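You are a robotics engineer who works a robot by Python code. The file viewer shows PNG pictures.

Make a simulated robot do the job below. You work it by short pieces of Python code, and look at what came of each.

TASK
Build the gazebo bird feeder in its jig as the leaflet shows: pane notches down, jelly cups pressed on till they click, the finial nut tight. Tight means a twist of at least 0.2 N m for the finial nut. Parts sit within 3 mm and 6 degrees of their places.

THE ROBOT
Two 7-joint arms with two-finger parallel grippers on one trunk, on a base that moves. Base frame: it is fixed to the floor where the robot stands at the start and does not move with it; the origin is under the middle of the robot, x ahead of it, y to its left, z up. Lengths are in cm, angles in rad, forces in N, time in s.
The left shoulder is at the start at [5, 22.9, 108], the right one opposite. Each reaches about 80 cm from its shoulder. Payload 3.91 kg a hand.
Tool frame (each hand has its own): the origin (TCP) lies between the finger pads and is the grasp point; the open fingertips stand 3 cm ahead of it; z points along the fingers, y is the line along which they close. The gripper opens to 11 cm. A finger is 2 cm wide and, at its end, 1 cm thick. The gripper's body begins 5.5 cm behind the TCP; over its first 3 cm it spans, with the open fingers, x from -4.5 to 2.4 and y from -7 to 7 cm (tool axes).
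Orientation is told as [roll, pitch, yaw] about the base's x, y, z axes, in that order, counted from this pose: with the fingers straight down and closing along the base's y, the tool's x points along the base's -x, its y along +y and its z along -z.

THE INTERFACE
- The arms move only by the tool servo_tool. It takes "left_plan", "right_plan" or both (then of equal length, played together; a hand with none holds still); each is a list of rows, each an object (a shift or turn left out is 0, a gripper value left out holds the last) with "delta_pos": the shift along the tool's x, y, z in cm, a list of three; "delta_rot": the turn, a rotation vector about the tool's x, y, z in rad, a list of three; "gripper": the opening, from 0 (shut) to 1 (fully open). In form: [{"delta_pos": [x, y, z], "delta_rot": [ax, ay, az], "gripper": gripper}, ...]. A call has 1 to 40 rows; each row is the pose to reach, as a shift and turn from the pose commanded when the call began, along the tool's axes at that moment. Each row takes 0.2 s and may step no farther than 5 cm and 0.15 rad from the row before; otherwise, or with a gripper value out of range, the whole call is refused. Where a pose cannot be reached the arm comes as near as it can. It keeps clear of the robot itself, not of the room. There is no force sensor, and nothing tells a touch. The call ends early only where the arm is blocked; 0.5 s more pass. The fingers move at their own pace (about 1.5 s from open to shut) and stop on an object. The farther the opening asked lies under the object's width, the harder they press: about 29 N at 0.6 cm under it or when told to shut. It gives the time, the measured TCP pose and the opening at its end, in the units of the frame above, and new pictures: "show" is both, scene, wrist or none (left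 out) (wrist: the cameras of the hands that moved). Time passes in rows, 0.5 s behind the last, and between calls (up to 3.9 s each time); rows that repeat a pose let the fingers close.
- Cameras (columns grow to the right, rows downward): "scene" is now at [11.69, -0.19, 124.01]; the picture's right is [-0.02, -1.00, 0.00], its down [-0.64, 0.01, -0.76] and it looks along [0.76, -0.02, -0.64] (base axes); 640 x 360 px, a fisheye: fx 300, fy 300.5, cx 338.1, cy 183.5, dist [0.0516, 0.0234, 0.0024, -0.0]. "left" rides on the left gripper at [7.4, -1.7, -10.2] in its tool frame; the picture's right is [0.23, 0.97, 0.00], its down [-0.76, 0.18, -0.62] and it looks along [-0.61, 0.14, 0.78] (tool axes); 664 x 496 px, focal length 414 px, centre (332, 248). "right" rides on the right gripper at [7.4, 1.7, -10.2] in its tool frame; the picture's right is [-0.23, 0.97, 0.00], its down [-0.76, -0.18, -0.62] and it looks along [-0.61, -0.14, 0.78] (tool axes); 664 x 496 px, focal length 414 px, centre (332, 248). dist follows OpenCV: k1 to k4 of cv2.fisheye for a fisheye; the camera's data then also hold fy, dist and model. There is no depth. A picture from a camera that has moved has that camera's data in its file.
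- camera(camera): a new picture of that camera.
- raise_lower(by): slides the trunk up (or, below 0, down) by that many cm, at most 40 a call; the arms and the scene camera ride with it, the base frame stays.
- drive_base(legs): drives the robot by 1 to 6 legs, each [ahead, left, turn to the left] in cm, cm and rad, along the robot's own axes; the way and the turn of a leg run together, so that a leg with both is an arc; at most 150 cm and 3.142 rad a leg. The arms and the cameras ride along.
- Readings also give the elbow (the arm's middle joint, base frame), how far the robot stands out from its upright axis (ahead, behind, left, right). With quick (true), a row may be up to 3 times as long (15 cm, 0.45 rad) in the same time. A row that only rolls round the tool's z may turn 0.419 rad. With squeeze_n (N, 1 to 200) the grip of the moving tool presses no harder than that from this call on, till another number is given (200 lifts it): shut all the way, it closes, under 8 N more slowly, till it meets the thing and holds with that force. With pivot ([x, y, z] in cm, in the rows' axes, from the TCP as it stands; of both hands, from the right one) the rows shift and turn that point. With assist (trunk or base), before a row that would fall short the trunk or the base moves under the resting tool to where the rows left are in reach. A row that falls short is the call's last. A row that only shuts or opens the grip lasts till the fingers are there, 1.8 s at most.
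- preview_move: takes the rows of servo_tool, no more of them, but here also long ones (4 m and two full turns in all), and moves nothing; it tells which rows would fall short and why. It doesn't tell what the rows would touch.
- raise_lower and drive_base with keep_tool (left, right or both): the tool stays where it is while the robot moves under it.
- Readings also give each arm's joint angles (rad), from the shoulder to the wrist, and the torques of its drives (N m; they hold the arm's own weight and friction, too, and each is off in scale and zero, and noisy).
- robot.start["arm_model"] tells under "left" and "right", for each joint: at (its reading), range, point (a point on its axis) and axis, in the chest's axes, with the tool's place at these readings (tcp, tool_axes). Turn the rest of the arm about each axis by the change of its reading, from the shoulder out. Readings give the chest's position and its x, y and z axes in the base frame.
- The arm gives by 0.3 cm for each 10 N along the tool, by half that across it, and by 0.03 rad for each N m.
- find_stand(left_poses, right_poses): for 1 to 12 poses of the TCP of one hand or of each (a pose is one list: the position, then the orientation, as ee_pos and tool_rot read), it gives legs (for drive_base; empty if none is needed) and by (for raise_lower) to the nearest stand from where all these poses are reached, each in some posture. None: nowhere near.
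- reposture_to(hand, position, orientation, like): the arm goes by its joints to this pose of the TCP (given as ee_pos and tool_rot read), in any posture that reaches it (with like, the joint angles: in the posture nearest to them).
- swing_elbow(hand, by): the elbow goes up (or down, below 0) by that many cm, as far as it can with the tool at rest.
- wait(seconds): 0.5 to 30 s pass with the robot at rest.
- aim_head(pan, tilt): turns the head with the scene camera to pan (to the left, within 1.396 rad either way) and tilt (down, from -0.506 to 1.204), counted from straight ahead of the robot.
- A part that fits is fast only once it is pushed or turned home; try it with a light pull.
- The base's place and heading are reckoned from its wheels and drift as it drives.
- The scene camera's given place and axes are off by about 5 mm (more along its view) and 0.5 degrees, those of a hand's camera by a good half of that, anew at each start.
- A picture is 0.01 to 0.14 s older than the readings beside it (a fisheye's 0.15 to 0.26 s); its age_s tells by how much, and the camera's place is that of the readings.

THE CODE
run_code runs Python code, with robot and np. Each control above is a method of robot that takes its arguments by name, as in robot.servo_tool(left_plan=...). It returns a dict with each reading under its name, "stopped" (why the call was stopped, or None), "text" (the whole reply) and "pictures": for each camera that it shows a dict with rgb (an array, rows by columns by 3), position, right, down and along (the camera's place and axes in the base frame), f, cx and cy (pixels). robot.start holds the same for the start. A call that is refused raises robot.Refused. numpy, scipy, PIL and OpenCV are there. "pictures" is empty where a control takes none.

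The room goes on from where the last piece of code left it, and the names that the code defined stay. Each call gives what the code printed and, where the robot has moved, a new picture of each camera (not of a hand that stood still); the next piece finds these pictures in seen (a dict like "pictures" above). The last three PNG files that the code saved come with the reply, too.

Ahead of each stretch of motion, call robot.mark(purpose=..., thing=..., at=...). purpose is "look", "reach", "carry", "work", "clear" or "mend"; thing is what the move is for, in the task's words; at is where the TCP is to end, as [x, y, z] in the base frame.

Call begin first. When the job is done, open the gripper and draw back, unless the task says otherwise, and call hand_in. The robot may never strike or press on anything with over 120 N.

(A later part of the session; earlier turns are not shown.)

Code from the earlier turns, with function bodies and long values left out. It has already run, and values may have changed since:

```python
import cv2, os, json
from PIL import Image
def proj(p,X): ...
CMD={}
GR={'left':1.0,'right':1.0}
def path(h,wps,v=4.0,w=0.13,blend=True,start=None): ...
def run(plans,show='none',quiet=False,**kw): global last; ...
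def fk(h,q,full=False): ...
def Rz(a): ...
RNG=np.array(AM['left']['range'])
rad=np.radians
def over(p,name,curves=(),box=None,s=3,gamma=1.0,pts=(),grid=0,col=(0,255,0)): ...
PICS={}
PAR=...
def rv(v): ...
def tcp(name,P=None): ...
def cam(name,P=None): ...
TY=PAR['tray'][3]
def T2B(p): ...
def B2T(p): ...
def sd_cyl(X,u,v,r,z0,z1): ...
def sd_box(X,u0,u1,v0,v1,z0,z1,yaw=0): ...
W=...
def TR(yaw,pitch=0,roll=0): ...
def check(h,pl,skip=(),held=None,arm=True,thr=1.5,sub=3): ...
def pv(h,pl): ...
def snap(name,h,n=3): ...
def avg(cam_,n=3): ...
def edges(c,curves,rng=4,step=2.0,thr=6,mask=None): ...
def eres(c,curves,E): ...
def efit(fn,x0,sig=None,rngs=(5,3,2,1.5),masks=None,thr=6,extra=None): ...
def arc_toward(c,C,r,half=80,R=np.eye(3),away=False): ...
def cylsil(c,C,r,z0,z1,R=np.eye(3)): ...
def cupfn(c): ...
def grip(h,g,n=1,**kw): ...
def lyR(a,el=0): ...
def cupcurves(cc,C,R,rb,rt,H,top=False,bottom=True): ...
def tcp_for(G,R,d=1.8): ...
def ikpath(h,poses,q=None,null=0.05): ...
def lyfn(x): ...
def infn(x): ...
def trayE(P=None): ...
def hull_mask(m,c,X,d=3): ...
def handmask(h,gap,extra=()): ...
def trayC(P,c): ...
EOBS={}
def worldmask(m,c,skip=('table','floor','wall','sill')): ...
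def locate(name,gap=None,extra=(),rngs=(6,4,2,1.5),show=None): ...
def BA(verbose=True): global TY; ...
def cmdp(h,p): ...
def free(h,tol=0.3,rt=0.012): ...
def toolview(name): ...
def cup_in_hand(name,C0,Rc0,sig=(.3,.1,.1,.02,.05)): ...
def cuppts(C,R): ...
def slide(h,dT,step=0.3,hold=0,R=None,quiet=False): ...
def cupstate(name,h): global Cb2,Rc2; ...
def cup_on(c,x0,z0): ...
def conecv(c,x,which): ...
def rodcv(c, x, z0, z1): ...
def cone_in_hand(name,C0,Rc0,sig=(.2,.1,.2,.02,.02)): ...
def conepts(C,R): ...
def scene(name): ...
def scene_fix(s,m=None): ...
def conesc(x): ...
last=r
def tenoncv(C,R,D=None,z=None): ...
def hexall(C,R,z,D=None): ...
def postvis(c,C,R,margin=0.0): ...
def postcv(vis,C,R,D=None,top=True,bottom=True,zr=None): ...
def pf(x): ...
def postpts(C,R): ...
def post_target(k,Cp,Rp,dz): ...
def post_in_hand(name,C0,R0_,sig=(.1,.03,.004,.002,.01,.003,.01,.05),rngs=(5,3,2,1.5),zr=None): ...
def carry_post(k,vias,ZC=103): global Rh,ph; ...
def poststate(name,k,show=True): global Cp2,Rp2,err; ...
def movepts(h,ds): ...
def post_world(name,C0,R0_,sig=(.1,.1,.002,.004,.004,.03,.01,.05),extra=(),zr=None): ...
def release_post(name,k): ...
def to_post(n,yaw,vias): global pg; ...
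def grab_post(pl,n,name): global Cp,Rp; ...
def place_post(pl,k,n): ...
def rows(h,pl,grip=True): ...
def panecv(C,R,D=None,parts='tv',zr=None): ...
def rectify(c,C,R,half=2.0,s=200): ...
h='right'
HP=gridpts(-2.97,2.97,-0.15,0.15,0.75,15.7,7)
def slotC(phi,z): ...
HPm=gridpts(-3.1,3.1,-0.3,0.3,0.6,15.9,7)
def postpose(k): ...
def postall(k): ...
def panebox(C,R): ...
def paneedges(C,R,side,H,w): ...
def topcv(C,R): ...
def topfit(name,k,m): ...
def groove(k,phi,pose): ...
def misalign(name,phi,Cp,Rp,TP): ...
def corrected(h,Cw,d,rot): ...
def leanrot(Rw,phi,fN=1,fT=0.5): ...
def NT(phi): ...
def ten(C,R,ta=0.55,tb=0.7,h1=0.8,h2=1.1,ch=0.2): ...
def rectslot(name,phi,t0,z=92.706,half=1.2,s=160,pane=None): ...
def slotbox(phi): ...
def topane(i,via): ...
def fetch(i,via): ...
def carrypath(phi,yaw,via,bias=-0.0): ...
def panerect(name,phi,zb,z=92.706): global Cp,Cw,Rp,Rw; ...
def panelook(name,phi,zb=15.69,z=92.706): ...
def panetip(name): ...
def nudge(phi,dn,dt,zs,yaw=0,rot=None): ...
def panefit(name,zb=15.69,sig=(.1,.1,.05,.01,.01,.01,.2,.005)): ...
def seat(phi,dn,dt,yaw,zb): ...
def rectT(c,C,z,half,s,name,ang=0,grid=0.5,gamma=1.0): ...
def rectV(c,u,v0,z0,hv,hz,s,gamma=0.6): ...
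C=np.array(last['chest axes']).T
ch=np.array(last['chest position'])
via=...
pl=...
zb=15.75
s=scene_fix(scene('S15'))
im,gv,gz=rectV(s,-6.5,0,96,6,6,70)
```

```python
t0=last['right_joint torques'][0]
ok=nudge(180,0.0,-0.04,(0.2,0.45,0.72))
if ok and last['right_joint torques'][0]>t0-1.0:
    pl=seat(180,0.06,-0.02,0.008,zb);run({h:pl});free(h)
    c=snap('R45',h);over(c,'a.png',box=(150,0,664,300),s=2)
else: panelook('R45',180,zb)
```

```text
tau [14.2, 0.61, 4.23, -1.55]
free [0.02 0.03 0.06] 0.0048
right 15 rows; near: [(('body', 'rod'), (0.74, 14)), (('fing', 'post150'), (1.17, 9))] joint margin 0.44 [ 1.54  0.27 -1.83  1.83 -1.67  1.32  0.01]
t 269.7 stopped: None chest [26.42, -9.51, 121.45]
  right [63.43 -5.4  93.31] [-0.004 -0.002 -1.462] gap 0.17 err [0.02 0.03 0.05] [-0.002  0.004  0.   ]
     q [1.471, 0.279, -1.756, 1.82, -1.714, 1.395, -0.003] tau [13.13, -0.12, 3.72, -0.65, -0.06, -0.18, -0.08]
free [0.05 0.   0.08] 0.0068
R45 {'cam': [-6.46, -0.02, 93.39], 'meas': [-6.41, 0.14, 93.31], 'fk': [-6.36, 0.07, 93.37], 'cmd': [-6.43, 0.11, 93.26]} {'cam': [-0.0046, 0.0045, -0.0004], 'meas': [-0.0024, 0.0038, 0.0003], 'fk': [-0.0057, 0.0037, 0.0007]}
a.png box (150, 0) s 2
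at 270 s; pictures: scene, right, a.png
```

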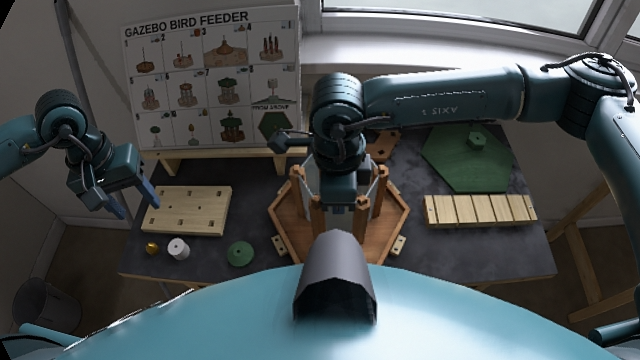

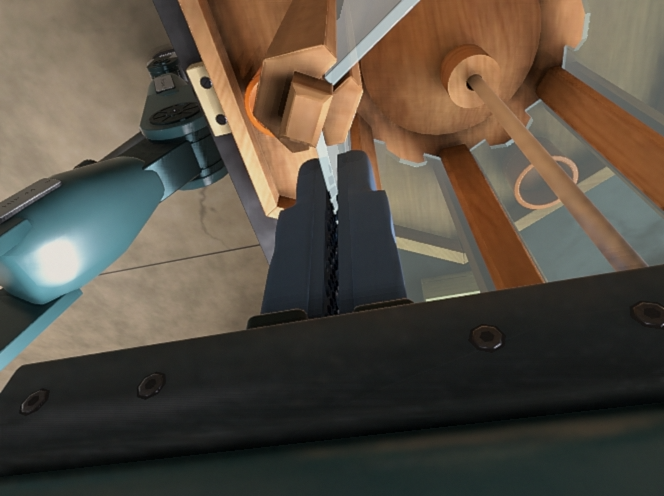

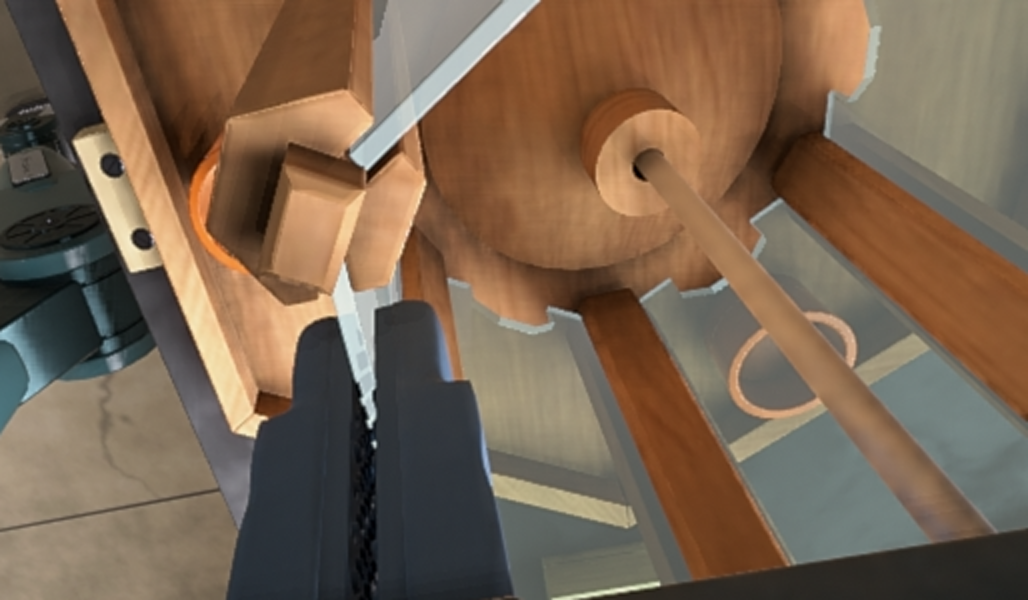

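```python
slotbox(180)
print([k for k in PAR if 'ring' in k or 'roof' in k or 'knob' in k],[ (k,B2T(PAR[k]).round(2)) for k in PAR if k.startswith('x_')])
c=locate('R36',extra=[HPm]);EOBS.pop('R36')
Image.fromarray(np.hstack([rectT(cam(n),[23.5,-6.9],78.5,11.5,30,None,ang=-90,grid=2) for n in('R34','R35')])).save('a.png')
Image.fromarray(np.hstack([rectT(cam(n),[23.5,-6.9],78.5,11.5,30,None,ang=-90,grid=2) for n in('R36','R13')])).save('b.png')
```

```text
['x_roofhole', 'x_ringR', 'x_ringFR', 'x_roofL'] [('x_rkFL', array([ -3.08, -19.54,  78.47])), ('x_prBR', array([ 7.18, 26.05, 77.67])), ('x_roofhole', array([ 17.88, -35.06,  83.53])), ('x_ringR', array([ 23.52, -14.36,  78.49])), ('x_tBRt', array([ 5.22, 28.42, 93.61])), ('x_cap', array([-9.54, 20.79, 78.11])), ('x_ringFR', array([ 29.96, -10.67,  78.53])), ('x_scB', array([  0.29, -46.59,  78.93])), ('x_tBR', array([ 31.32, -50.09,  76.46])), ('x_rkFR', array([ -3.19, -47.34,  78.8 ])), ('x_cupR', array([ -9.28, -34.32,  79.08])), ('x_cupL1', array([-9.2 , 28.42, 78.9 ])), ('x_scA', array([  0.42, -20.36,  78.64])), ('x_tFMt', array([-2.83, 36.38, 93.76])), ('x_tBMt', array([ 5.34, 36.49, 93.57])), ('x_roofL', array([ 18.07, -21.06,  77.13])), ('x_tFLt', array([-2.91, 44.25, 93.77])), ('x_rkBL', array([  4.04, -19.54,  78.54])), ('x_cupL2', array([ 2.4 , 20.65, 78.76])), ('x_tBLt', array([ 5.23, 44.47, 93.64])), ('x_tFL', array([-15.93,  51.51,  75.6 ])), ('x_prFR', array([-5.1 , 26.08, 77.56])), ('x_cupola', array([-9.51, 34.88, 78.9 ])), ('x_lsc', array([11.55, 14.31, 85.01])), ('x_cone', array([-10.97, -23.73,  81.96])), ('x_psA', array([ 1.01, 32.56, 77.73])), ('x_prFL', array([-5.15, 47.1 , 77.57])), ('x_jigL1', array([-6.18, 13.1 , 77.16])), ('x_nut', array([-9.79, 42.23, 79.34])), ('x_prFRb', array([-5.09, 26.04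, 75.89])), ('x_cupola2', array([-9.5 , 35.18, 78.82])), ('x_f4', array([  3.38, -40.2 ,  91.4 ])), ('x_n4', array([ -2.48, -40.17,  91.41])), ('x_f1', array([  3.38, -25.8 ,  91.39])), ('x_f0', array([  3.43, -21.  ,  91.37])), ('x_f3', array([  3.28, -35.32,  91.52])), ('x_n2', array([ -2.58, -31.65,  91.45])), ('x_n1', array([ -2.48, -25.81,  91.35])), ('x_n0', array([ -2.48, -21.04,  91.34])), ('x_n5', array([ -2.44, -45.  ,  91.34])), ('x_n3', array([ -2.58, -35.38,  91.5 ])), ('x_f2', array([  3.36, -31.68,  91.39])), ('x_psB', array([ 1.  , 40.44, 77.84]))]
efit n 282 inl 0.97 med 0.13
R36 e [-0.022  0.007 -0.11   0.     0.003 -0.003] sd [0.037 0.03  0.03 ] tcp [ 6.65  0.05 93.34] off cmd [0.02 0.   0.06] [-0.004  0.004 -0.002]
at 270 s; pictures: a.png, b.png
```

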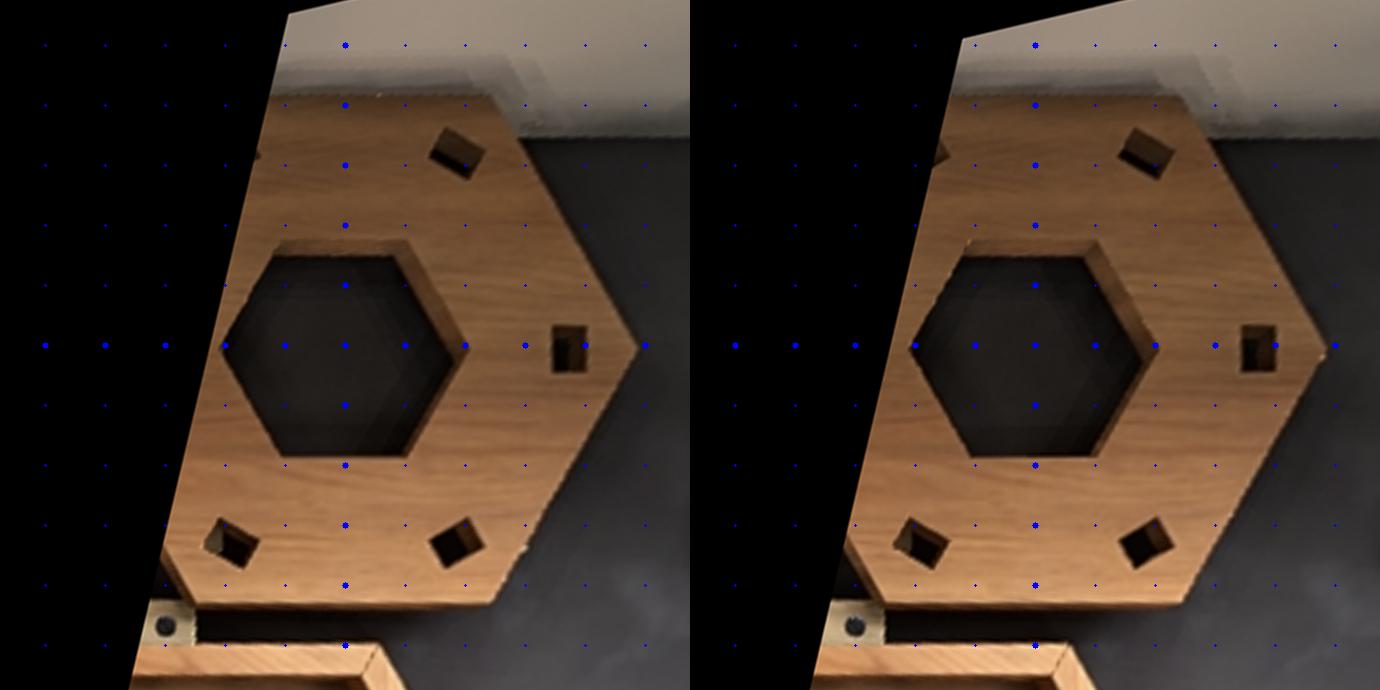

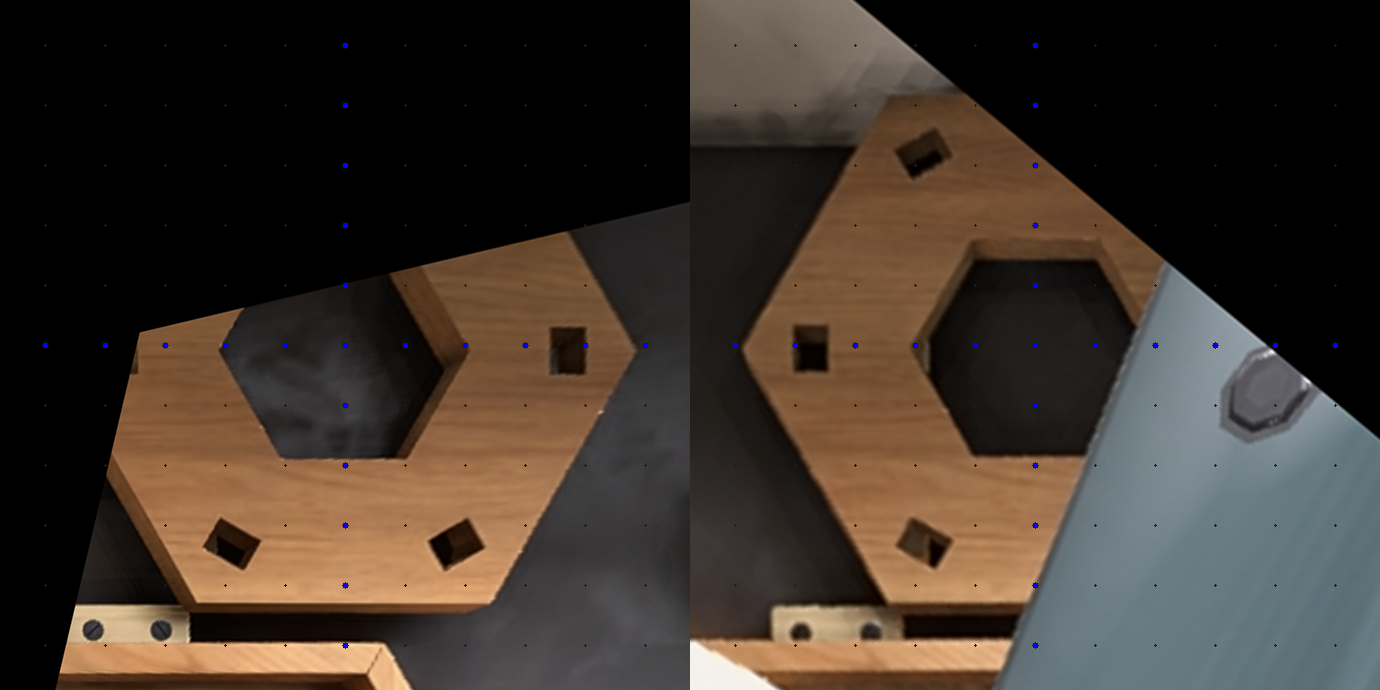

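```python
RG=dict(ao=8.5,ai=3.6,rm=7.5,ma=0.59,mb=0.79,th=1.0)
def ringcv(C,R,D,c=None,full=False,mort=True):
    """ring frame: origin top centre, flats at 0,60.., mortises at 30+60k"""
    P=lambda r,a,z=0:C+R@[r*np.cos(rad(a)),r*np.sin(rad(a)),z];o=[]
    loc=None if c is None else (c-C)@R
    for k in range(6):
        n=np.array([np.cos(rad(60*k)),np.sin(rad(60*k)),0])
        for a,sg in((D['ao'],1),(D['ai'],-1)):
            r=a/np.cos(np.pi/6);A,B=P(r,60*k-30),P(r,60*k+30);o.append(np.linspace(A+(B-A)*.04,A+(B-A)*.96,4))
            if full or (loc is not None and sg*(loc@n-a)>4):
                A,B=P(r,60*k-30,-D['th']),P(r,60*k+30,-D['th']);o.append(np.linspace(A+(B-A)*.2,A+(B-A)*.8,4))
        if mort:
            M=R@Rz(rad(30+60*k));Q=lambda x,y:C+M@[D['rm']+x,y,0]
            for s in(1,-1): o+=[np.array([Q(s*D['ma'],-.8*D['mb']),Q(s*D['ma'],.8*D['mb'])]),np.array([Q(-.75*D['ma'],s*D['mb']),Q(.75*D['ma'],s*D['mb'])])]
    return o
names=['R34','R35','R36','R13']
C0=T2B([23.4,-6.88,78.5]);keys=['ao','ai','rm','ma','mb','th']
def mk(x): return C0+Rz(TY)@x[:3],Rz(TY+x[3]),{k:RG[k]+x[4+i] for i,k in enumerate(keys)}
cams=[cam(n) for n in names]
vis=[(c_['position']-C0) for c_ in cams]
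fn=lambda x:[(c_,ringcv(*mk(x),c=mk(x)[0]+v_)) for c_,v_ in zip(cams,vis)]
def fn(x):
    C,R,D=mk(x);return [(c_,ringcv(C,R,D,c=C+Rz(x[3])@v_)) for c_,v_ in zip(cams,vis)]
ms=[PICS[n].get('mask',handmask('right',3)) for n in names]
x=efit(fn,np.zeros(10),[.2,.2,.2,.02,.1,.1,.05,.05,.05,.3],(3,2,1.5),ms,thr=4);print(x.round(3),efit.sd.round(3));Cr,Rr,RG2=mk(x);print(B2T(Cr),RG2)
over(cams[2],'a.png',fn(x)[2][1],box=(450,0,664,280),s=4,gamma=0.7)
over(cams[2],'b.png',[],box=(450,0,664,280),s=4,gamma=0.5)
over(cam('R44'),'c.png',[],box=(540,0,664,180),s=5,gamma=0.5)
```

```text
efit n 11 inl 1.00 med 0.06
[-0.02  -0.006 -0.097 -0.001  0.019  0.     0.     0.     0.     0.   ] [0.057 0.052 0.102 0.004 0.049 0.1   0.05  0.05  0.05  0.3  ]
[23.38  -6.886 78.403] {'ao': np.float64(8.518943890699832), 'ai': np.float64(3.6), 'rm': np.float64(7.5), 'ma': np.float64(0.59), 'mb': np.float64(0.79), 'th': np.float64(1.0)}
a.png box (450, 0) s 4
b.png box (450, 0) s 4
c.png box (540, 0) s 5
at 270 s; pictures: a.png, b.png, c.png
```

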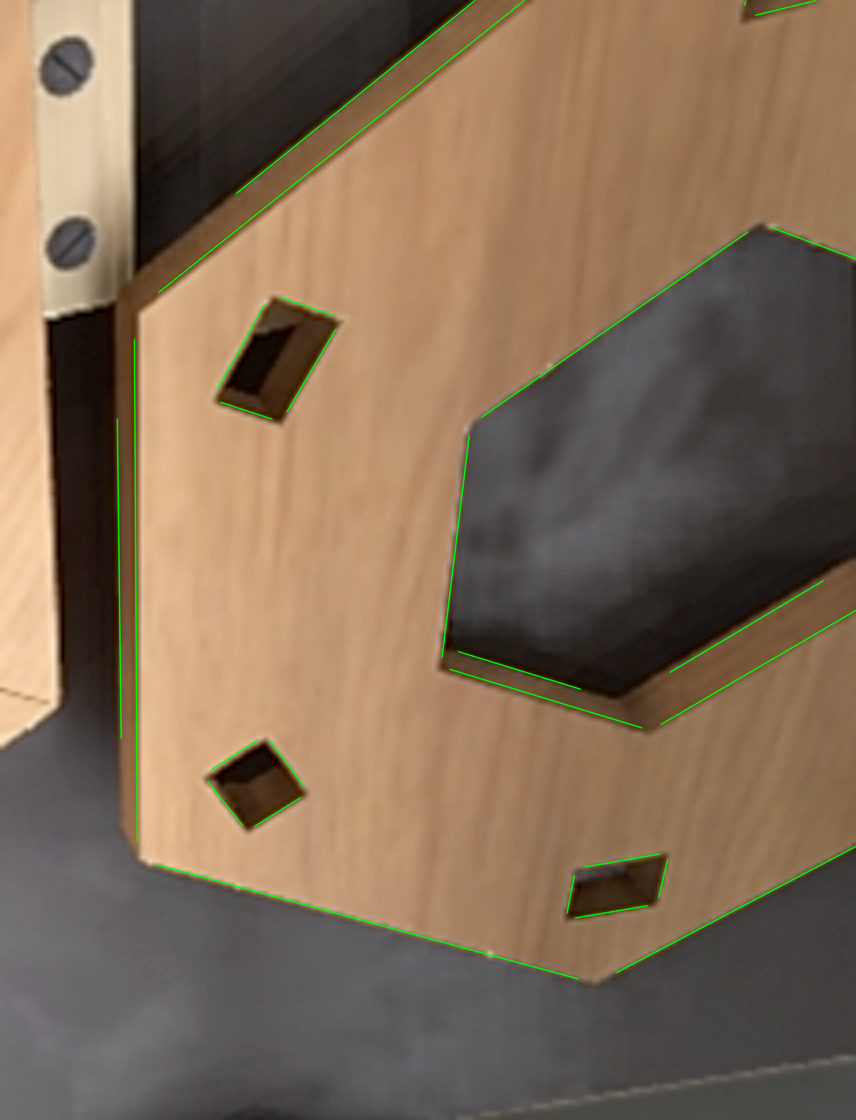

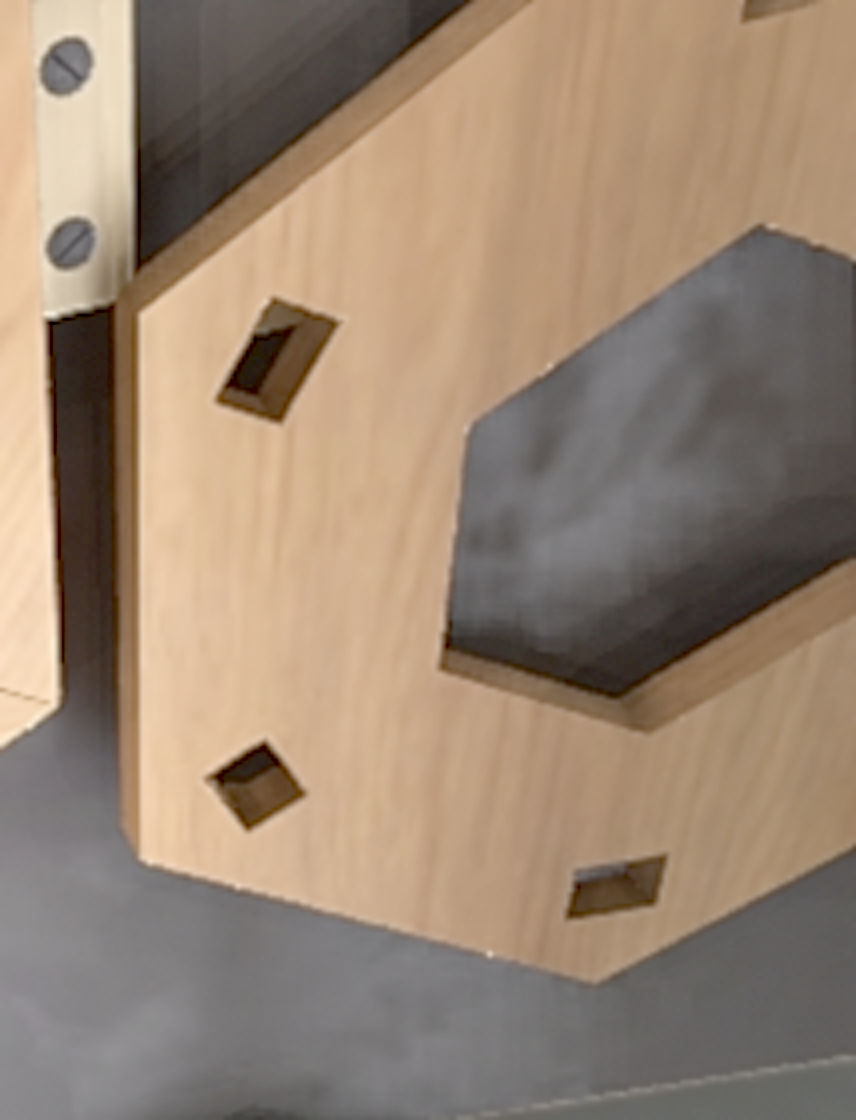

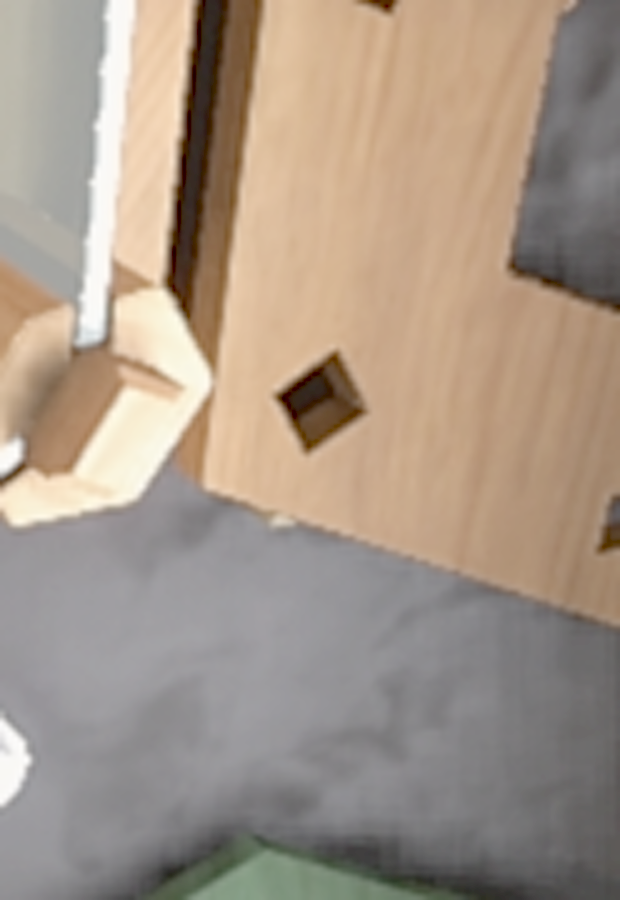

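```python
ms=[handmask('right',0.3)]*3+[handmask('right',6)]
x=efit(fn,np.zeros(10),[.2,.2,.2,.02,.1,.1,.05,.05,.05,.3],(3,2,1.5),ms,thr=4);print(x.round(3),efit.sd.round(3));Cr,Rr,RG2=mk(x);print(B2T(Cr),RG2)
out=[]
for n in PICS:
    c_=cam(n);
    if PICS[n]['cam']=='scene': continue
    d_=Cr-c_['position']
    if d_@c_['along']<3: continue
    uv=np.ravel(proj(c_,Cr))
    if -40<uv[0]<700 and -40<uv[1]<340: out.append((n,uv.round(0).tolist(),B2T(c_['position']).round(0).tolist(),round(np.degrees(np.arcsin(-d_[2]/np.linalg.norm(d_))))))
for o in out: print(o)
print(RNG.round(2))
```

```text
efit n 1655 inl 0.98 med 0.16
[ 0.008 -0.04  -0.1   -0.001 -0.006  0.049  0.014 -0.014 -0.006  0.188] [0.006 0.006 0.012 0.001 0.003 0.003 0.005 0.004 0.006 0.009]
[23.408 -6.92  78.4  ] {'ao': np.float64(8.493787844601432), 'ai': np.float64(3.6489756506095277), 'rm': np.float64(7.514333507889957), 'ma': np.float64(0.5763880216742221), 'mb': np.float64(0.7840321456545964), 'th': np.float64(1.1881910833969453)}
('L1', [82.0, -8.0], [-29.0, 33.0, 111.0], 27)
('R2', [570.0, 237.0], [-14.0, -29.0, 119.0], 44)
('L8', [587.0, 217.0], [-13.0, 14.0, 81.0], 3)
('L9', [585.0, 225.0], [-13.0, 14.0, 80.0], 2)
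('R3', [638.0, 304.0], [-18.0, -33.0, 111.0], 34)
('R12', [589.0, 186.0], [-4.0, -13.0, 127.0], 60)
('R13', [609.0, 244.0], [-1.0, -6.0, 126.0], 63)
('R14', [612.0, 247.0], [-1.0, -6.0, 126.0], 63)
('R15', [617.0, 245.0], [-1.0, -6.0, 125.0], 62)
('R16', [652.0, 226.0], [-1.0, -6.0, 118.0], 59)
('L31a', [28.0, 179.0], [-2.0, -15.0, 106.0], 46)
('L31b', [22.0, 181.0], [-2.0, -15.0, 105.0], 45)
('L31c', [15.0, 189.0], [-2.0, -15.0, 104.0], 44)
('L31d', [13.0, 188.0], [-2.0, -15.0, 104.0], 44)
('L37a', [695.0, 173.0], [2.0, 15.0, 105.0], 41)
('R34', [528.0, 54.0], [8.0, 7.0, 120.0], 63)
('R35', [533.0, 59.0], [8.0, 7.0, 119.0], 63)
('R36', [625.0, 125.0], [8.0, 7.0, 103.0], 50)
('R43', [679.0, 19.0], [-5.0, 7.0, 120.0], 53)
('R44', [692.0, 18.0], [-5.0, 7.0, 119.0], 52)
[[-1.15  2.97]
 [-0.4   2.57]
 [-2.57  2.57]
 [ 0.03  2.51]
 [-2.86  2.86]
 [-2.01  2.01]
 [-3.    3.  ]]
at 270 s; pictures: none, as the robot has not moved
```

```python
RG.update(ao=8.5,ai=3.65,rm=7.505,ma=0.58,mb=0.78,th=1.2)
Image.fromarray(np.hstack([rectT(cam(n),[22,-7.9],76.6,12,30,None,ang=-90,grid=3,gamma=0.45) for n in('R2','L31d')])).save('a.png')
Image.fromarray(np.hstack([rectT(cam(n),[22,-7.9],76.6,12,30,None,ang=-90,grid=3,gamma=0.45) for n in('R12','R35')])).save('b.png')
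Image.fromarray(np.hstack([rectT(cam(n),[22,-7.9],76.6,12,30,None,ang=-90,grid=3,gamma=0.45) for n in('S5','S8')])).save('c.png')
```

```text
at 270 s; pictures: a.png, b.png, c.png
```

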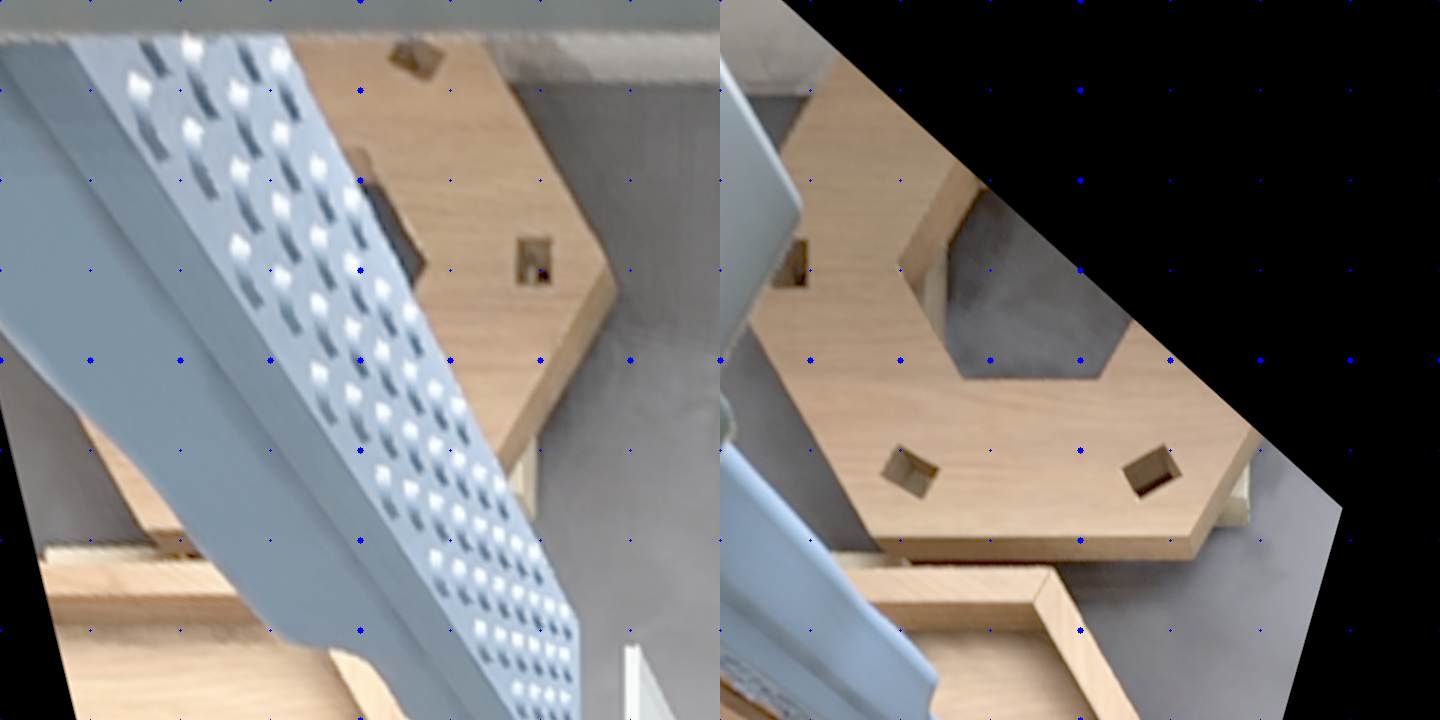

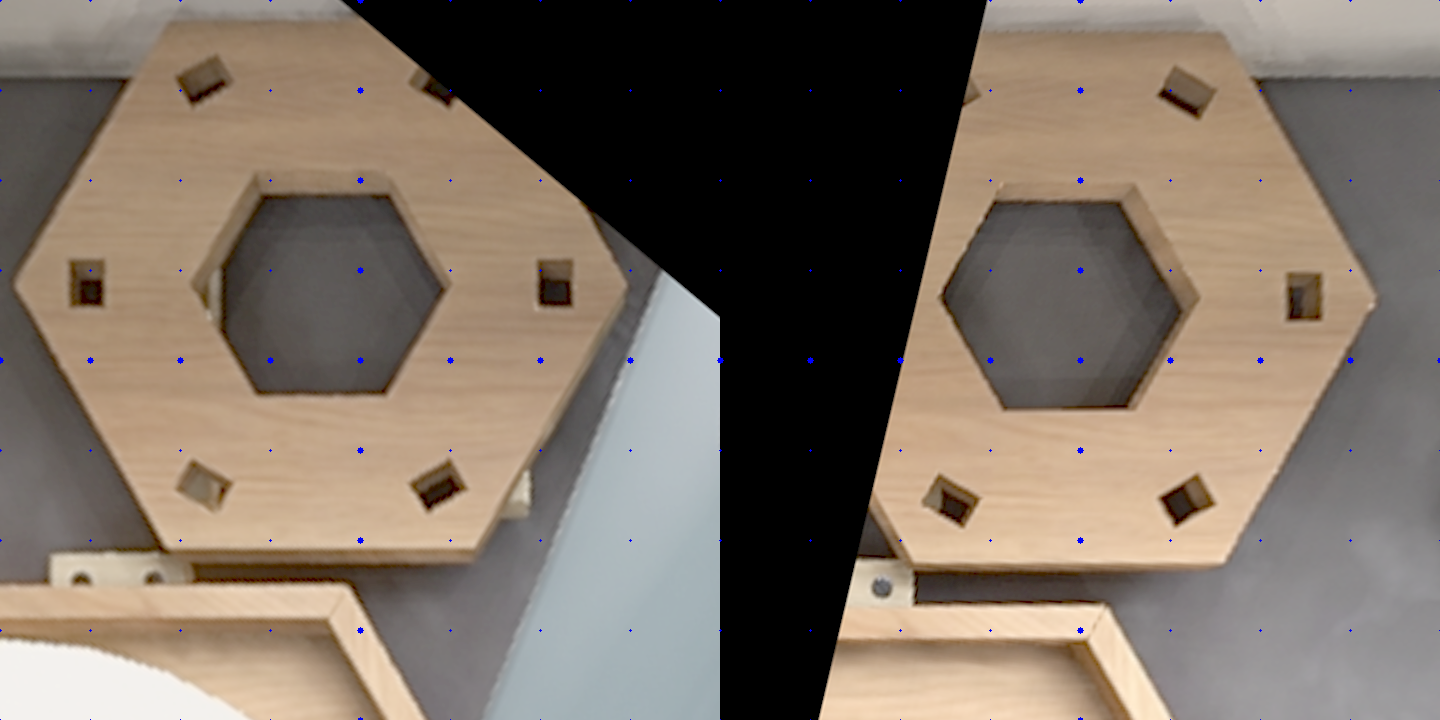

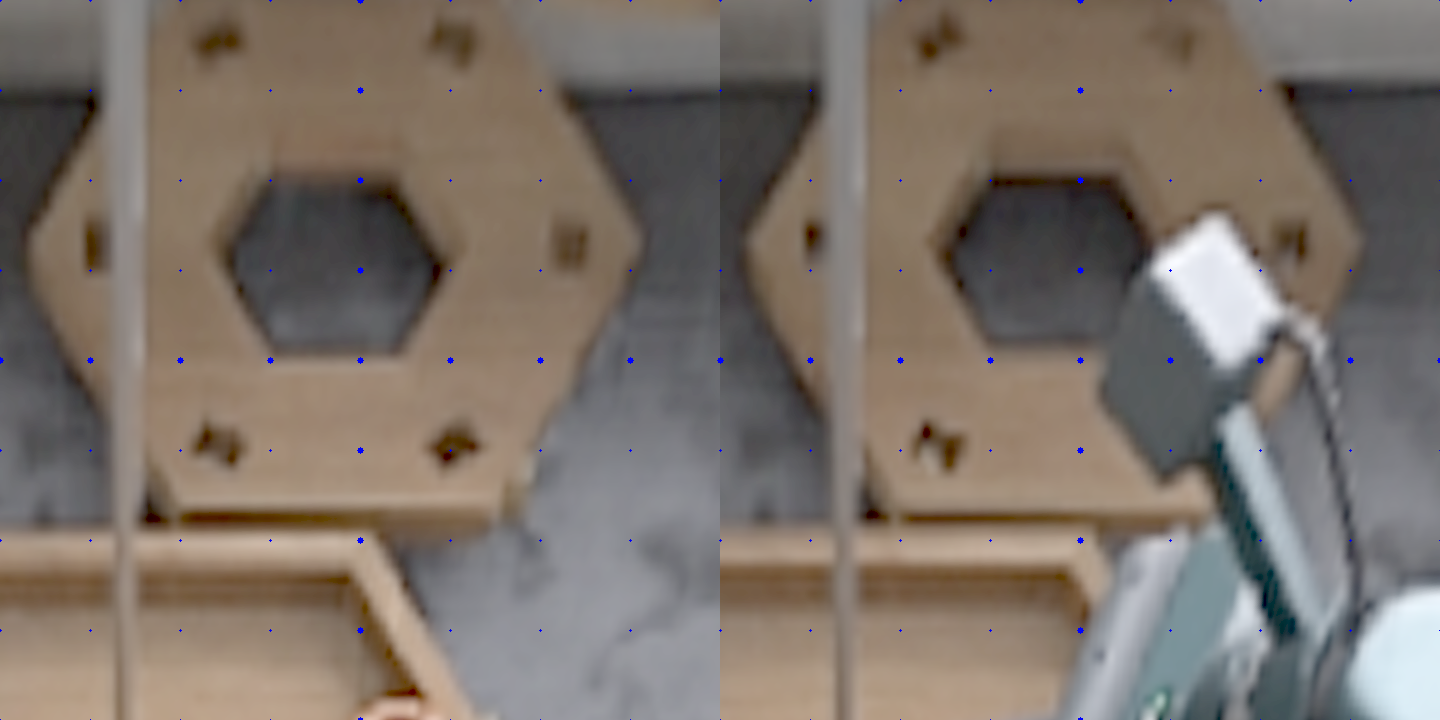

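```python
RC=np.array([23.41,-6.92,78.4])
def bandG(C,phi): return np.array(C,float)+[6.075*np.cos(rad(phi)),6.075*np.sin(rad(phi)),-0.55]
Rg=TR(-210,30);print((Rz(-TY)@Rg).round(2))
pg=tcp_for(bandG(RC,240),Rg,2.05);print(B2T(pg))
W.pop('grack',None);W['grack']=('b',-3.2,4.1,-47.4,-19.5,75,78.6)
GR[h]=0.2;p0=B2T(CMD[h][0])
pl=path(h,[dict(p=T2B([p0[0],p0[1],97.0]),v=1.8),dict(p=T2B([-8.3,-3,98.6]),R=TR(-97),v=2.5),dict(p=T2B([-4,-11.5,99]),R=TR(-135,4),g=0.4,v=3.5,w=0.14),dict(p=T2B([10,-17,95]),R=TR(-185,18),g=0.62,v=3.5,w=0.14),dict(p=pg+Rz(TY)@[-1.2,-0.8,7.5],R=Rg,g=0.62,v=3,w=0.14),dict(p=pg+Rz(TY)@[-0.6,0.35,4.0],v=1.8)])
check(h,pl,thr=2.5);GR[h]=0.
pl2=pl+[(pg+Rz(TY)@[-0.3,0.17,2],Rg,.62),(pg,Rg,.62)]
check(h,pl2,thr=3,skip=('rod',));pv(h,pl2)
```

```text
[[ 0.75 -0.5   0.43]
 [-0.43 -0.87 -0.25]
 [ 0.5   0.   -0.87]]
[ 19.485 -11.669  79.625]
right 23 rows; near: [(('wrist', 'post330'), (0.69, 22)), (('fing', 'post210'), (0.72, 3)), (('body', 'rod'), (0.74, 1)), (('fing', 'set180_1'), (0.84, 0)), (('fing', 'set180_0'), (0.94, 0)), (('fing', 'post270'), (0.97, 11)), (('fing', 'set180_2'), (1.06, 1)), (('cam', 'rod'), (1.32, 6)), (('fing', 'post150'), (1.37, 1)), (('arm', 'post330'), (1.93, 22))] joint margin 0.47 [ 1.28  0.16 -1.81  0.95 -2.22  1.12  1.61]
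right 25 rows; near: [(('fing', 'ring'), (-1.62, 24)), (('arm', 'post330'), (-0.42, 24)), (('wrist', 'post330'), (-0.35, 24)), (('fing', 'table'), (0.58, 24)), (('fing', 'post210'), (0.72, 3)), (('fing', 'set180_1'), (0.84, 0)), (('fing', 'set180_0'), (0.94, 0)), (('fing', 'post270'), (0.97, 11)), (('fing', 'set180_2'), (1.06, 1)), (('fing', 'post150'), (1.37, 1))] joint margin 0.47 [ 1.2   0.09 -1.84  0.76 -2.22  1.02  1.56]
every row is in reach
at 270 s; pictures: scene
```

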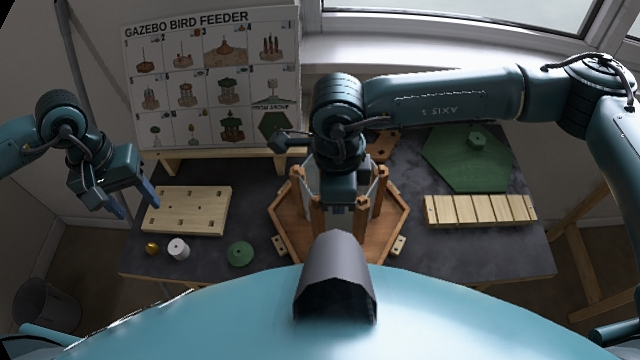

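```python
def ringpath(th,d=1.9):
    Rg=TR(-150,th);pg=tcp_for(bandG(RC,300)+0.25*np.array([-.866,-.5,0]),Rg,d);GR[h]=0.2;p0=B2T(CMD[h][0])
    pl=path(h,[dict(p=T2B([p0[0],p0[1],97.2]),v=1.8),dict(p=T2B([-8.6,-3,99]),R=TR(-94),v=2.5),dict(p=T2B([-4,-12,99.5]),R=TR(-115,10),g=0.4,v=3.5,w=0.14),dict(p=T2B([12,-16.5,94]),R=TR(-140,th*.75),g=0.62,v=3.8,w=0.14),dict(p=pg+Rz(TY)@[-3,-1.7,7],R=Rg,g=0.62,v=3.5,w=0.14),dict(p=pg+Rz(TY)@[-1.3,-0.75,4.0],v=2)])
    GR[h]=0.;return pl,pg,Rg
for th in(40,45):
    pl,pg,Rg=ringpath(th);pl2=pl+[(pg+Rz(TY)@[-0.6,-0.35,2],Rg,.62),(pg,Rg,.62)]
    check(h,pl2,thr=3.5,skip=('rod','set180_0','set180_1','set180_2'));print(robot.preview_move(right_plan=rows(h,pl2))['text'])
```

```text
right 20 rows; near: [(('fing', 'ring'), (-1.7, 19)), (('cam', 'sill'), (0.33, 19)), (('fing', 'table'), (0.41, 19)), (('fing', 'post210'), (0.96, 3)), (('fing', 'post150'), (1.37, 1)), (('fing', 'post270'), (1.37, 9)), (('fing', 'wall'), (2.29, 19)), (('bump', 'ring'), (3.0, 19)), (('fing', 'set240_0'), (3.23, 4)), (('cam', 'wall'), (3.45, 19))] joint margin 0.43 [ 1.06  0.19 -1.44  0.51 -1.61  0.47 -0.35]
every row is in reach
right 20 rows; near: [(('fing', 'ring'), (-1.68, 19)), (('fing', 'table'), (0.42, 19)), (('fing', 'post210'), (0.95, 3)), (('fing', 'post270'), (1.36, 9)), (('fing', 'post150'), (1.37, 1)), (('cam', 'sill'), (1.47, 19)), (('bump', 'ring'), (2.25, 19)), (('fing', 'wall'), (2.28, 19)), (('body', 'ring'), (2.95, 19)), (('bump', 'roof'), (3.19, 19))] joint margin 0.43 [ 1.03  0.24 -1.45  0.59 -1.59  0.36 -0.35]
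every row is in reach
at 270 s; pictures: scene
```

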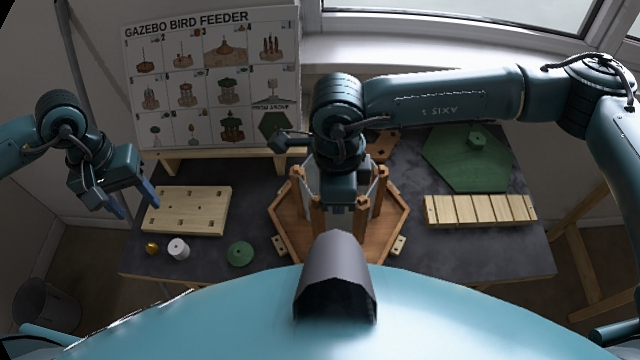

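```python
TH=47
pl,pg,Rg=ringpath(TH);pl2=pl+[(pg+Rz(TY)@[-0.6,-0.35,2],Rg,.62),(pg,Rg,.62)]
e,qg=ikpath(h,pl2);print(e,qg)
Cin=Rg.T@(T2B(RC)-pg);Rin=Rg.T@Rz(TY)   # ring top centre and axes in tool frame
def ringpose(C,yaw=0,Cin=None,Rin=None):
    Cin=globals()['Cin'] if Cin is None else Cin;Rin=globals()['Rin'] if Rin is None else Rin
    R=Rz(TY+rad(yaw))@Rin.T;return T2B(C)-R@Cin,R
def ringwp(C,yaw=0,**k):
    p,R=ringpose(C,yaw);return dict(p=p,R=R,**k)
for yaw in(-60,0,60):
    wps=[ringwp([22.8,-7.0,81.2],v=1),ringwp([18.8,-10,89],v=3),ringwp([18,-11,103],v=3.5),ringwp([11,-7,110.3],yaw*0.5,v=3.5),ringwp([0,0,110.3],yaw,v=3)]
    pc=path(h,wps,start=(pg,Rg));e,q=ikpath(h,pc,qg,null=0.02);print(yaw,'hover',e,q)
    pd=path(h,[ringwp([0,0,93.9],yaw,v=2)],start=pc[-1][:2]);e,q=ikpath(h,pd,q,null=0.02);pts=fk(h,q,True)[2]@C.T+ch;print('   final',e,q,B2T(pts[[3,5]]).round(1).tolist())
```

```text
err 0.00 marg 0.43 [ 1.01  0.25 -1.42  0.61 -1.6   0.33 -0.37]
-60 hover err 0.00 marg 0.02 [ 1.87  0.17 -1.72  2.11 -1.91  1.96  2.37]
   final err 0.00 marg 0.11 [ 1.69  0.   -2.15  2.   -2.14  1.7   2.64] [[-7.7, -21.0, 124.0], [-16.6, 2.5, 107.4]]
0 hover err 0.00 marg 0.26 [ 1.52  0.76 -1.42  2.25 -2.22  1.23  1.05]
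   final err 0.00 marg 0.12 [ 1.12  0.75 -1.58  2.14 -2.74  1.03  1.13] [[-16.9, -42.4, 110.9], [-10.5, -13.2, 107.4]]
60 hover err 0.00 marg 0.62 [ 1.42  0.61 -1.28  1.6  -1.21  1.1  -0.66]
   final err 0.00 marg 0.91 [ 1.13  0.58 -1.37  1.5  -1.32  0.9  -0.9 ] [[-14.0, -38.1, 110.2], [6.0, -15.8, 107.3]]
at 270 s; pictures: none, as the robot has not moved
```

```python
p,R=CMD[h]
robot.mark(purpose='clear',thing='pane',at=(p+[0,0,4]).round(1).tolist())
run({h:[(p,R,0.15)]},quiet=True)
robot.mark(purpose='reach',thing='ring',at=pg.round(1).tolist())
run({h:pl});free(h)
c=snap('R46',h)
over(c,'a.png',ringcv(T2B(RC),Rz(TY),RG,c=c['position']),s=2)
s=scene_fix(scene('S16'));over(s,'b.png',[],box=(270,90,470,250),s=6,gamma=0.7)
```

```text
t 274.3 stopped: None chest [26.4, -9.49, 121.11]
  right [ 94.91 -15.94  83.15] [ 0.001  0.82  -2.504] gap 6.83 err [-0.   -0.05  0.  ] [-0.001 -0.     0.003]
     q [1.115, 0.428, -1.583, 0.937, -1.885, 0.349, 0.105] tau [18.02, 0.59, 3.36, -0.01, -0.14, -0.78, 0.0]
free [ 0.03 -0.04 -0.01] 0.0027
R46 {'cam': [23.7, -13.76, 83.2], 'meas': [23.72, -13.8, 83.15], 'fk': [23.78, -13.79, 83.12], 'cmd': [23.73, -13.75, 83.15]} {'cam': [0.0002, -0.0, 0.0009], 'meas': [-0.0007, -0.0002, 0.0028], 'fk': [-0.0025, -0.0006, 0.0008]}
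a.png box (0, 0) s 2
efit n 233 inl 0.85 med 0.21
scene fix [-0.052 -0.015 -0.198  0.    -0.    -0.   ]
b.png box (270, 90) s 6
at 274 s; pictures: scene, right, a.png, b.png
```

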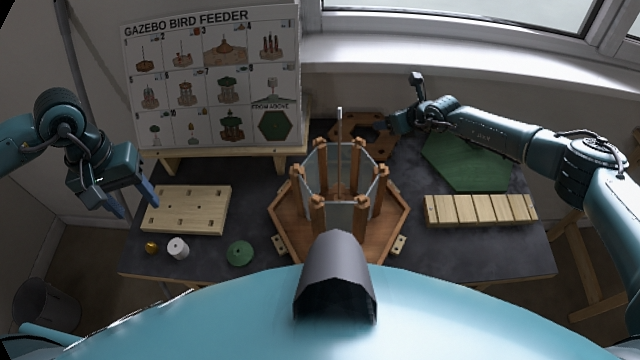

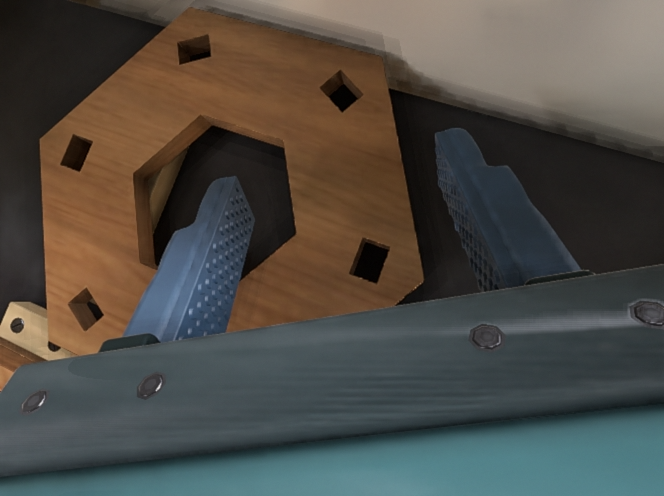

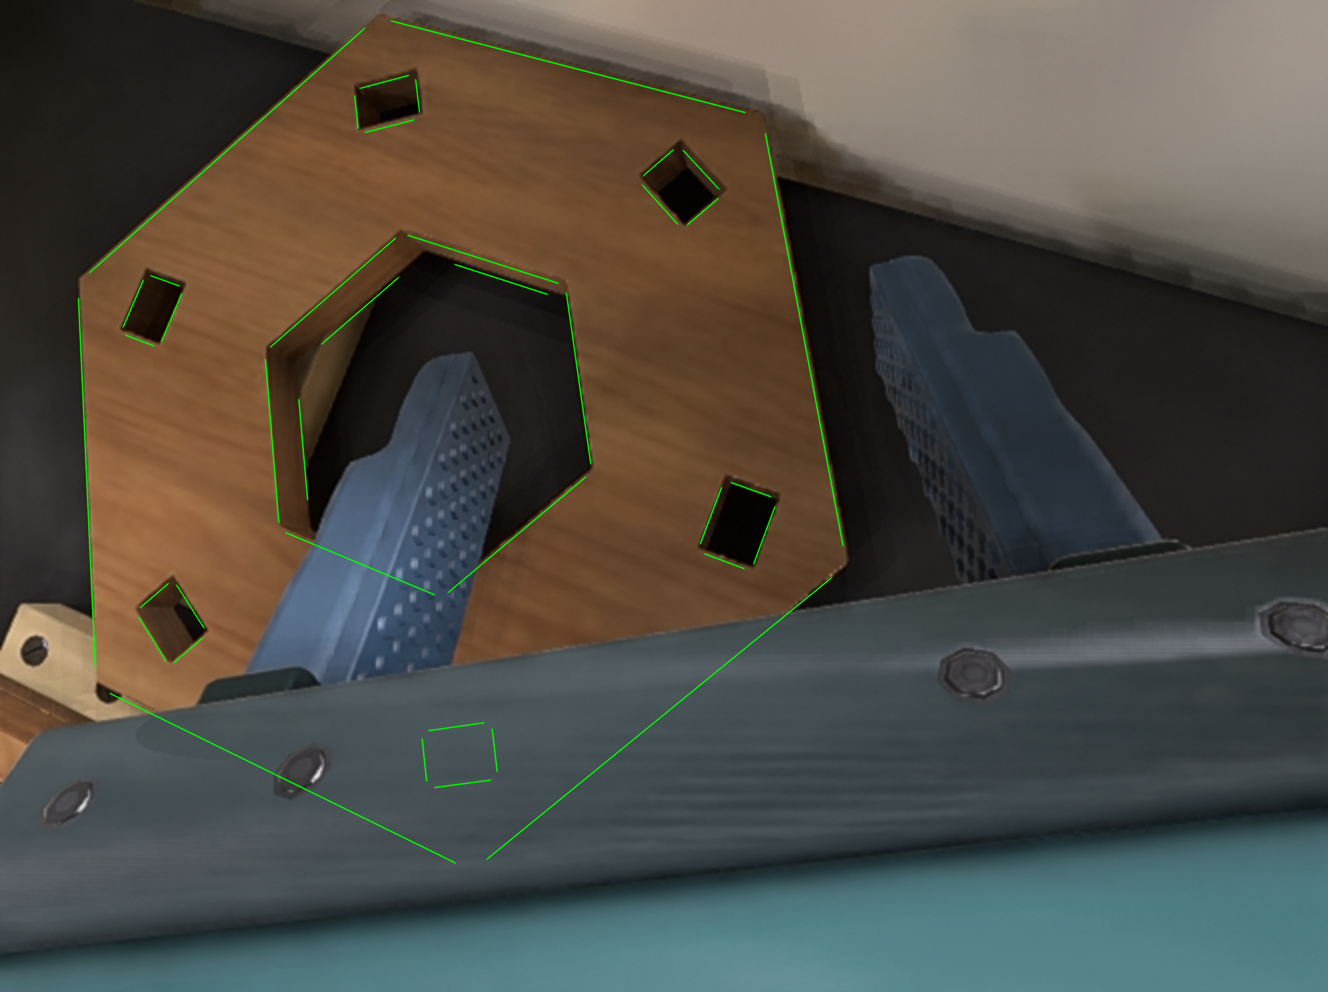

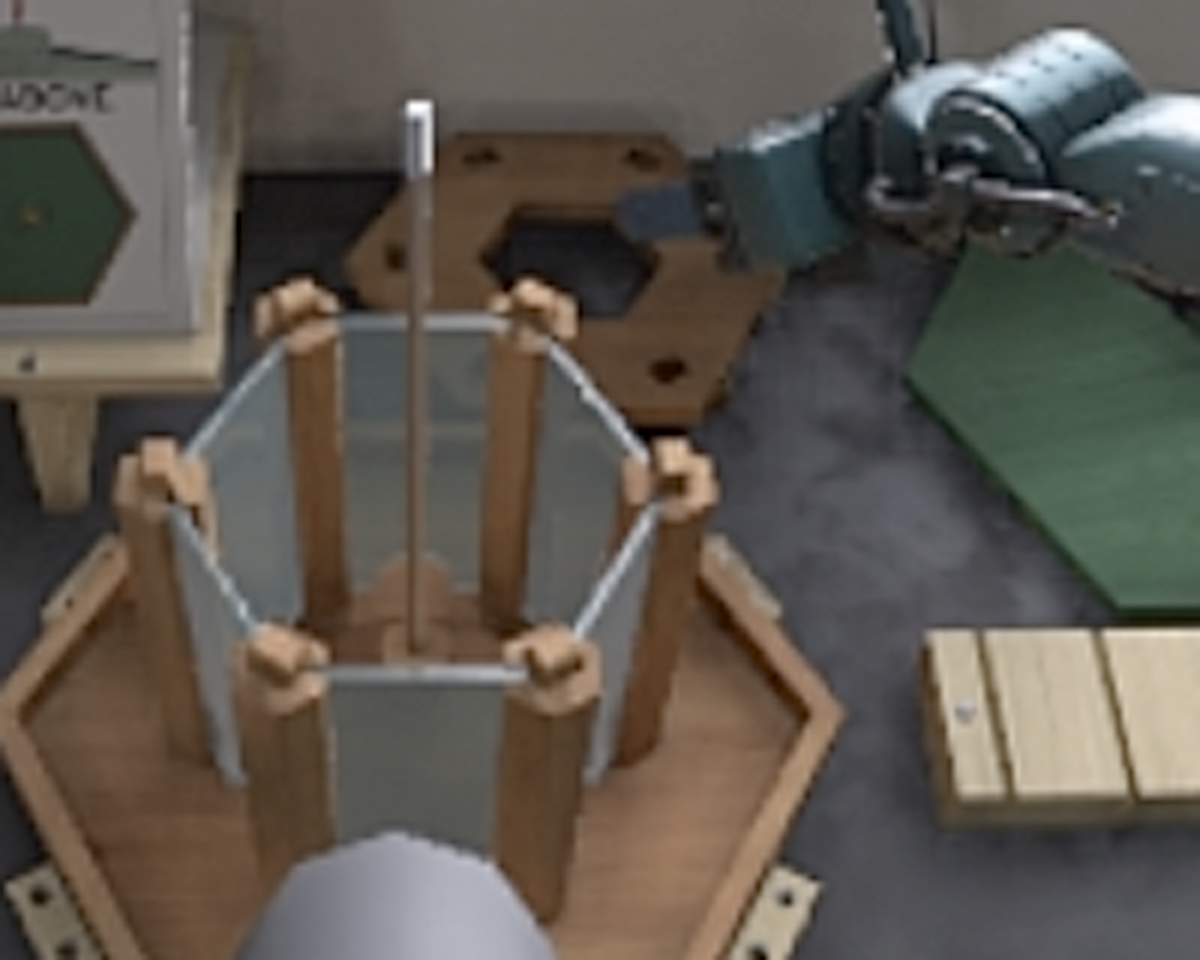

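```python
def ringfit(name,C0,R0_,sig=(.3,.3,.3,.02,.02,.02),rngs=(4,2.5,1.5),tool=True,extra=()):
    c=toolview(name) if tool else cam(name);m=handmask('right',last['right_finger_gap'],extra)
    mk=lambda x:(C0+x[:3],R0_@rv(x[3:]));loc=(c['position']-C0)@R0_
    def fn(x):
        C,R=mk(x);return [(c,ringcv(C,R,RG,c=C+R@loc))]
    x=efit(fn,np.zeros(6),sig,rngs,[m],thr=4);ringfit.cv=fn(x)[0][1];print('ring',x.round(4),efit.sd.round(3));return mk(x)
Cf,Rf=ringfit('R46',T2B(RC),Rz(TY),tool=False)
p,R=tcp('R46');dd=(Cf-T2B(RC))-(p-CMD[h][0]);print('shift',dd@Rz(TY))
pg2=pg+dd*[1,1,0.5]
pl=path(h,[dict(p=pg2+Rz(TY)@[-0.5,-0.3,1.9],v=1.1),dict(p=pg2,v=0.8)]);check(h,pl,thr=2.5)
```

```text
efit n 874 inl 0.94 med 0.21
ring [ 0.096 -0.     0.058 -0.003  0.001 -0.001] [0.003 0.003 0.006 0.001 0.001 0.001]
shift [0.088 0.024 0.048]
right 6 rows; near: [(('fing', 'ring'), (-1.69, 5)), (('fing', 'table'), (0.44, 5)), (('cam', 'sill'), (1.84, 5)), (('bump', 'ring'), (1.96, 5)), (('fing', 'wall'), (2.19, 5))] joint margin 0.59 [ 1.03  0.26 -1.46  0.62 -1.58  0.32 -0.35]
at 274 s; pictures: none, as the robot has not moved
```

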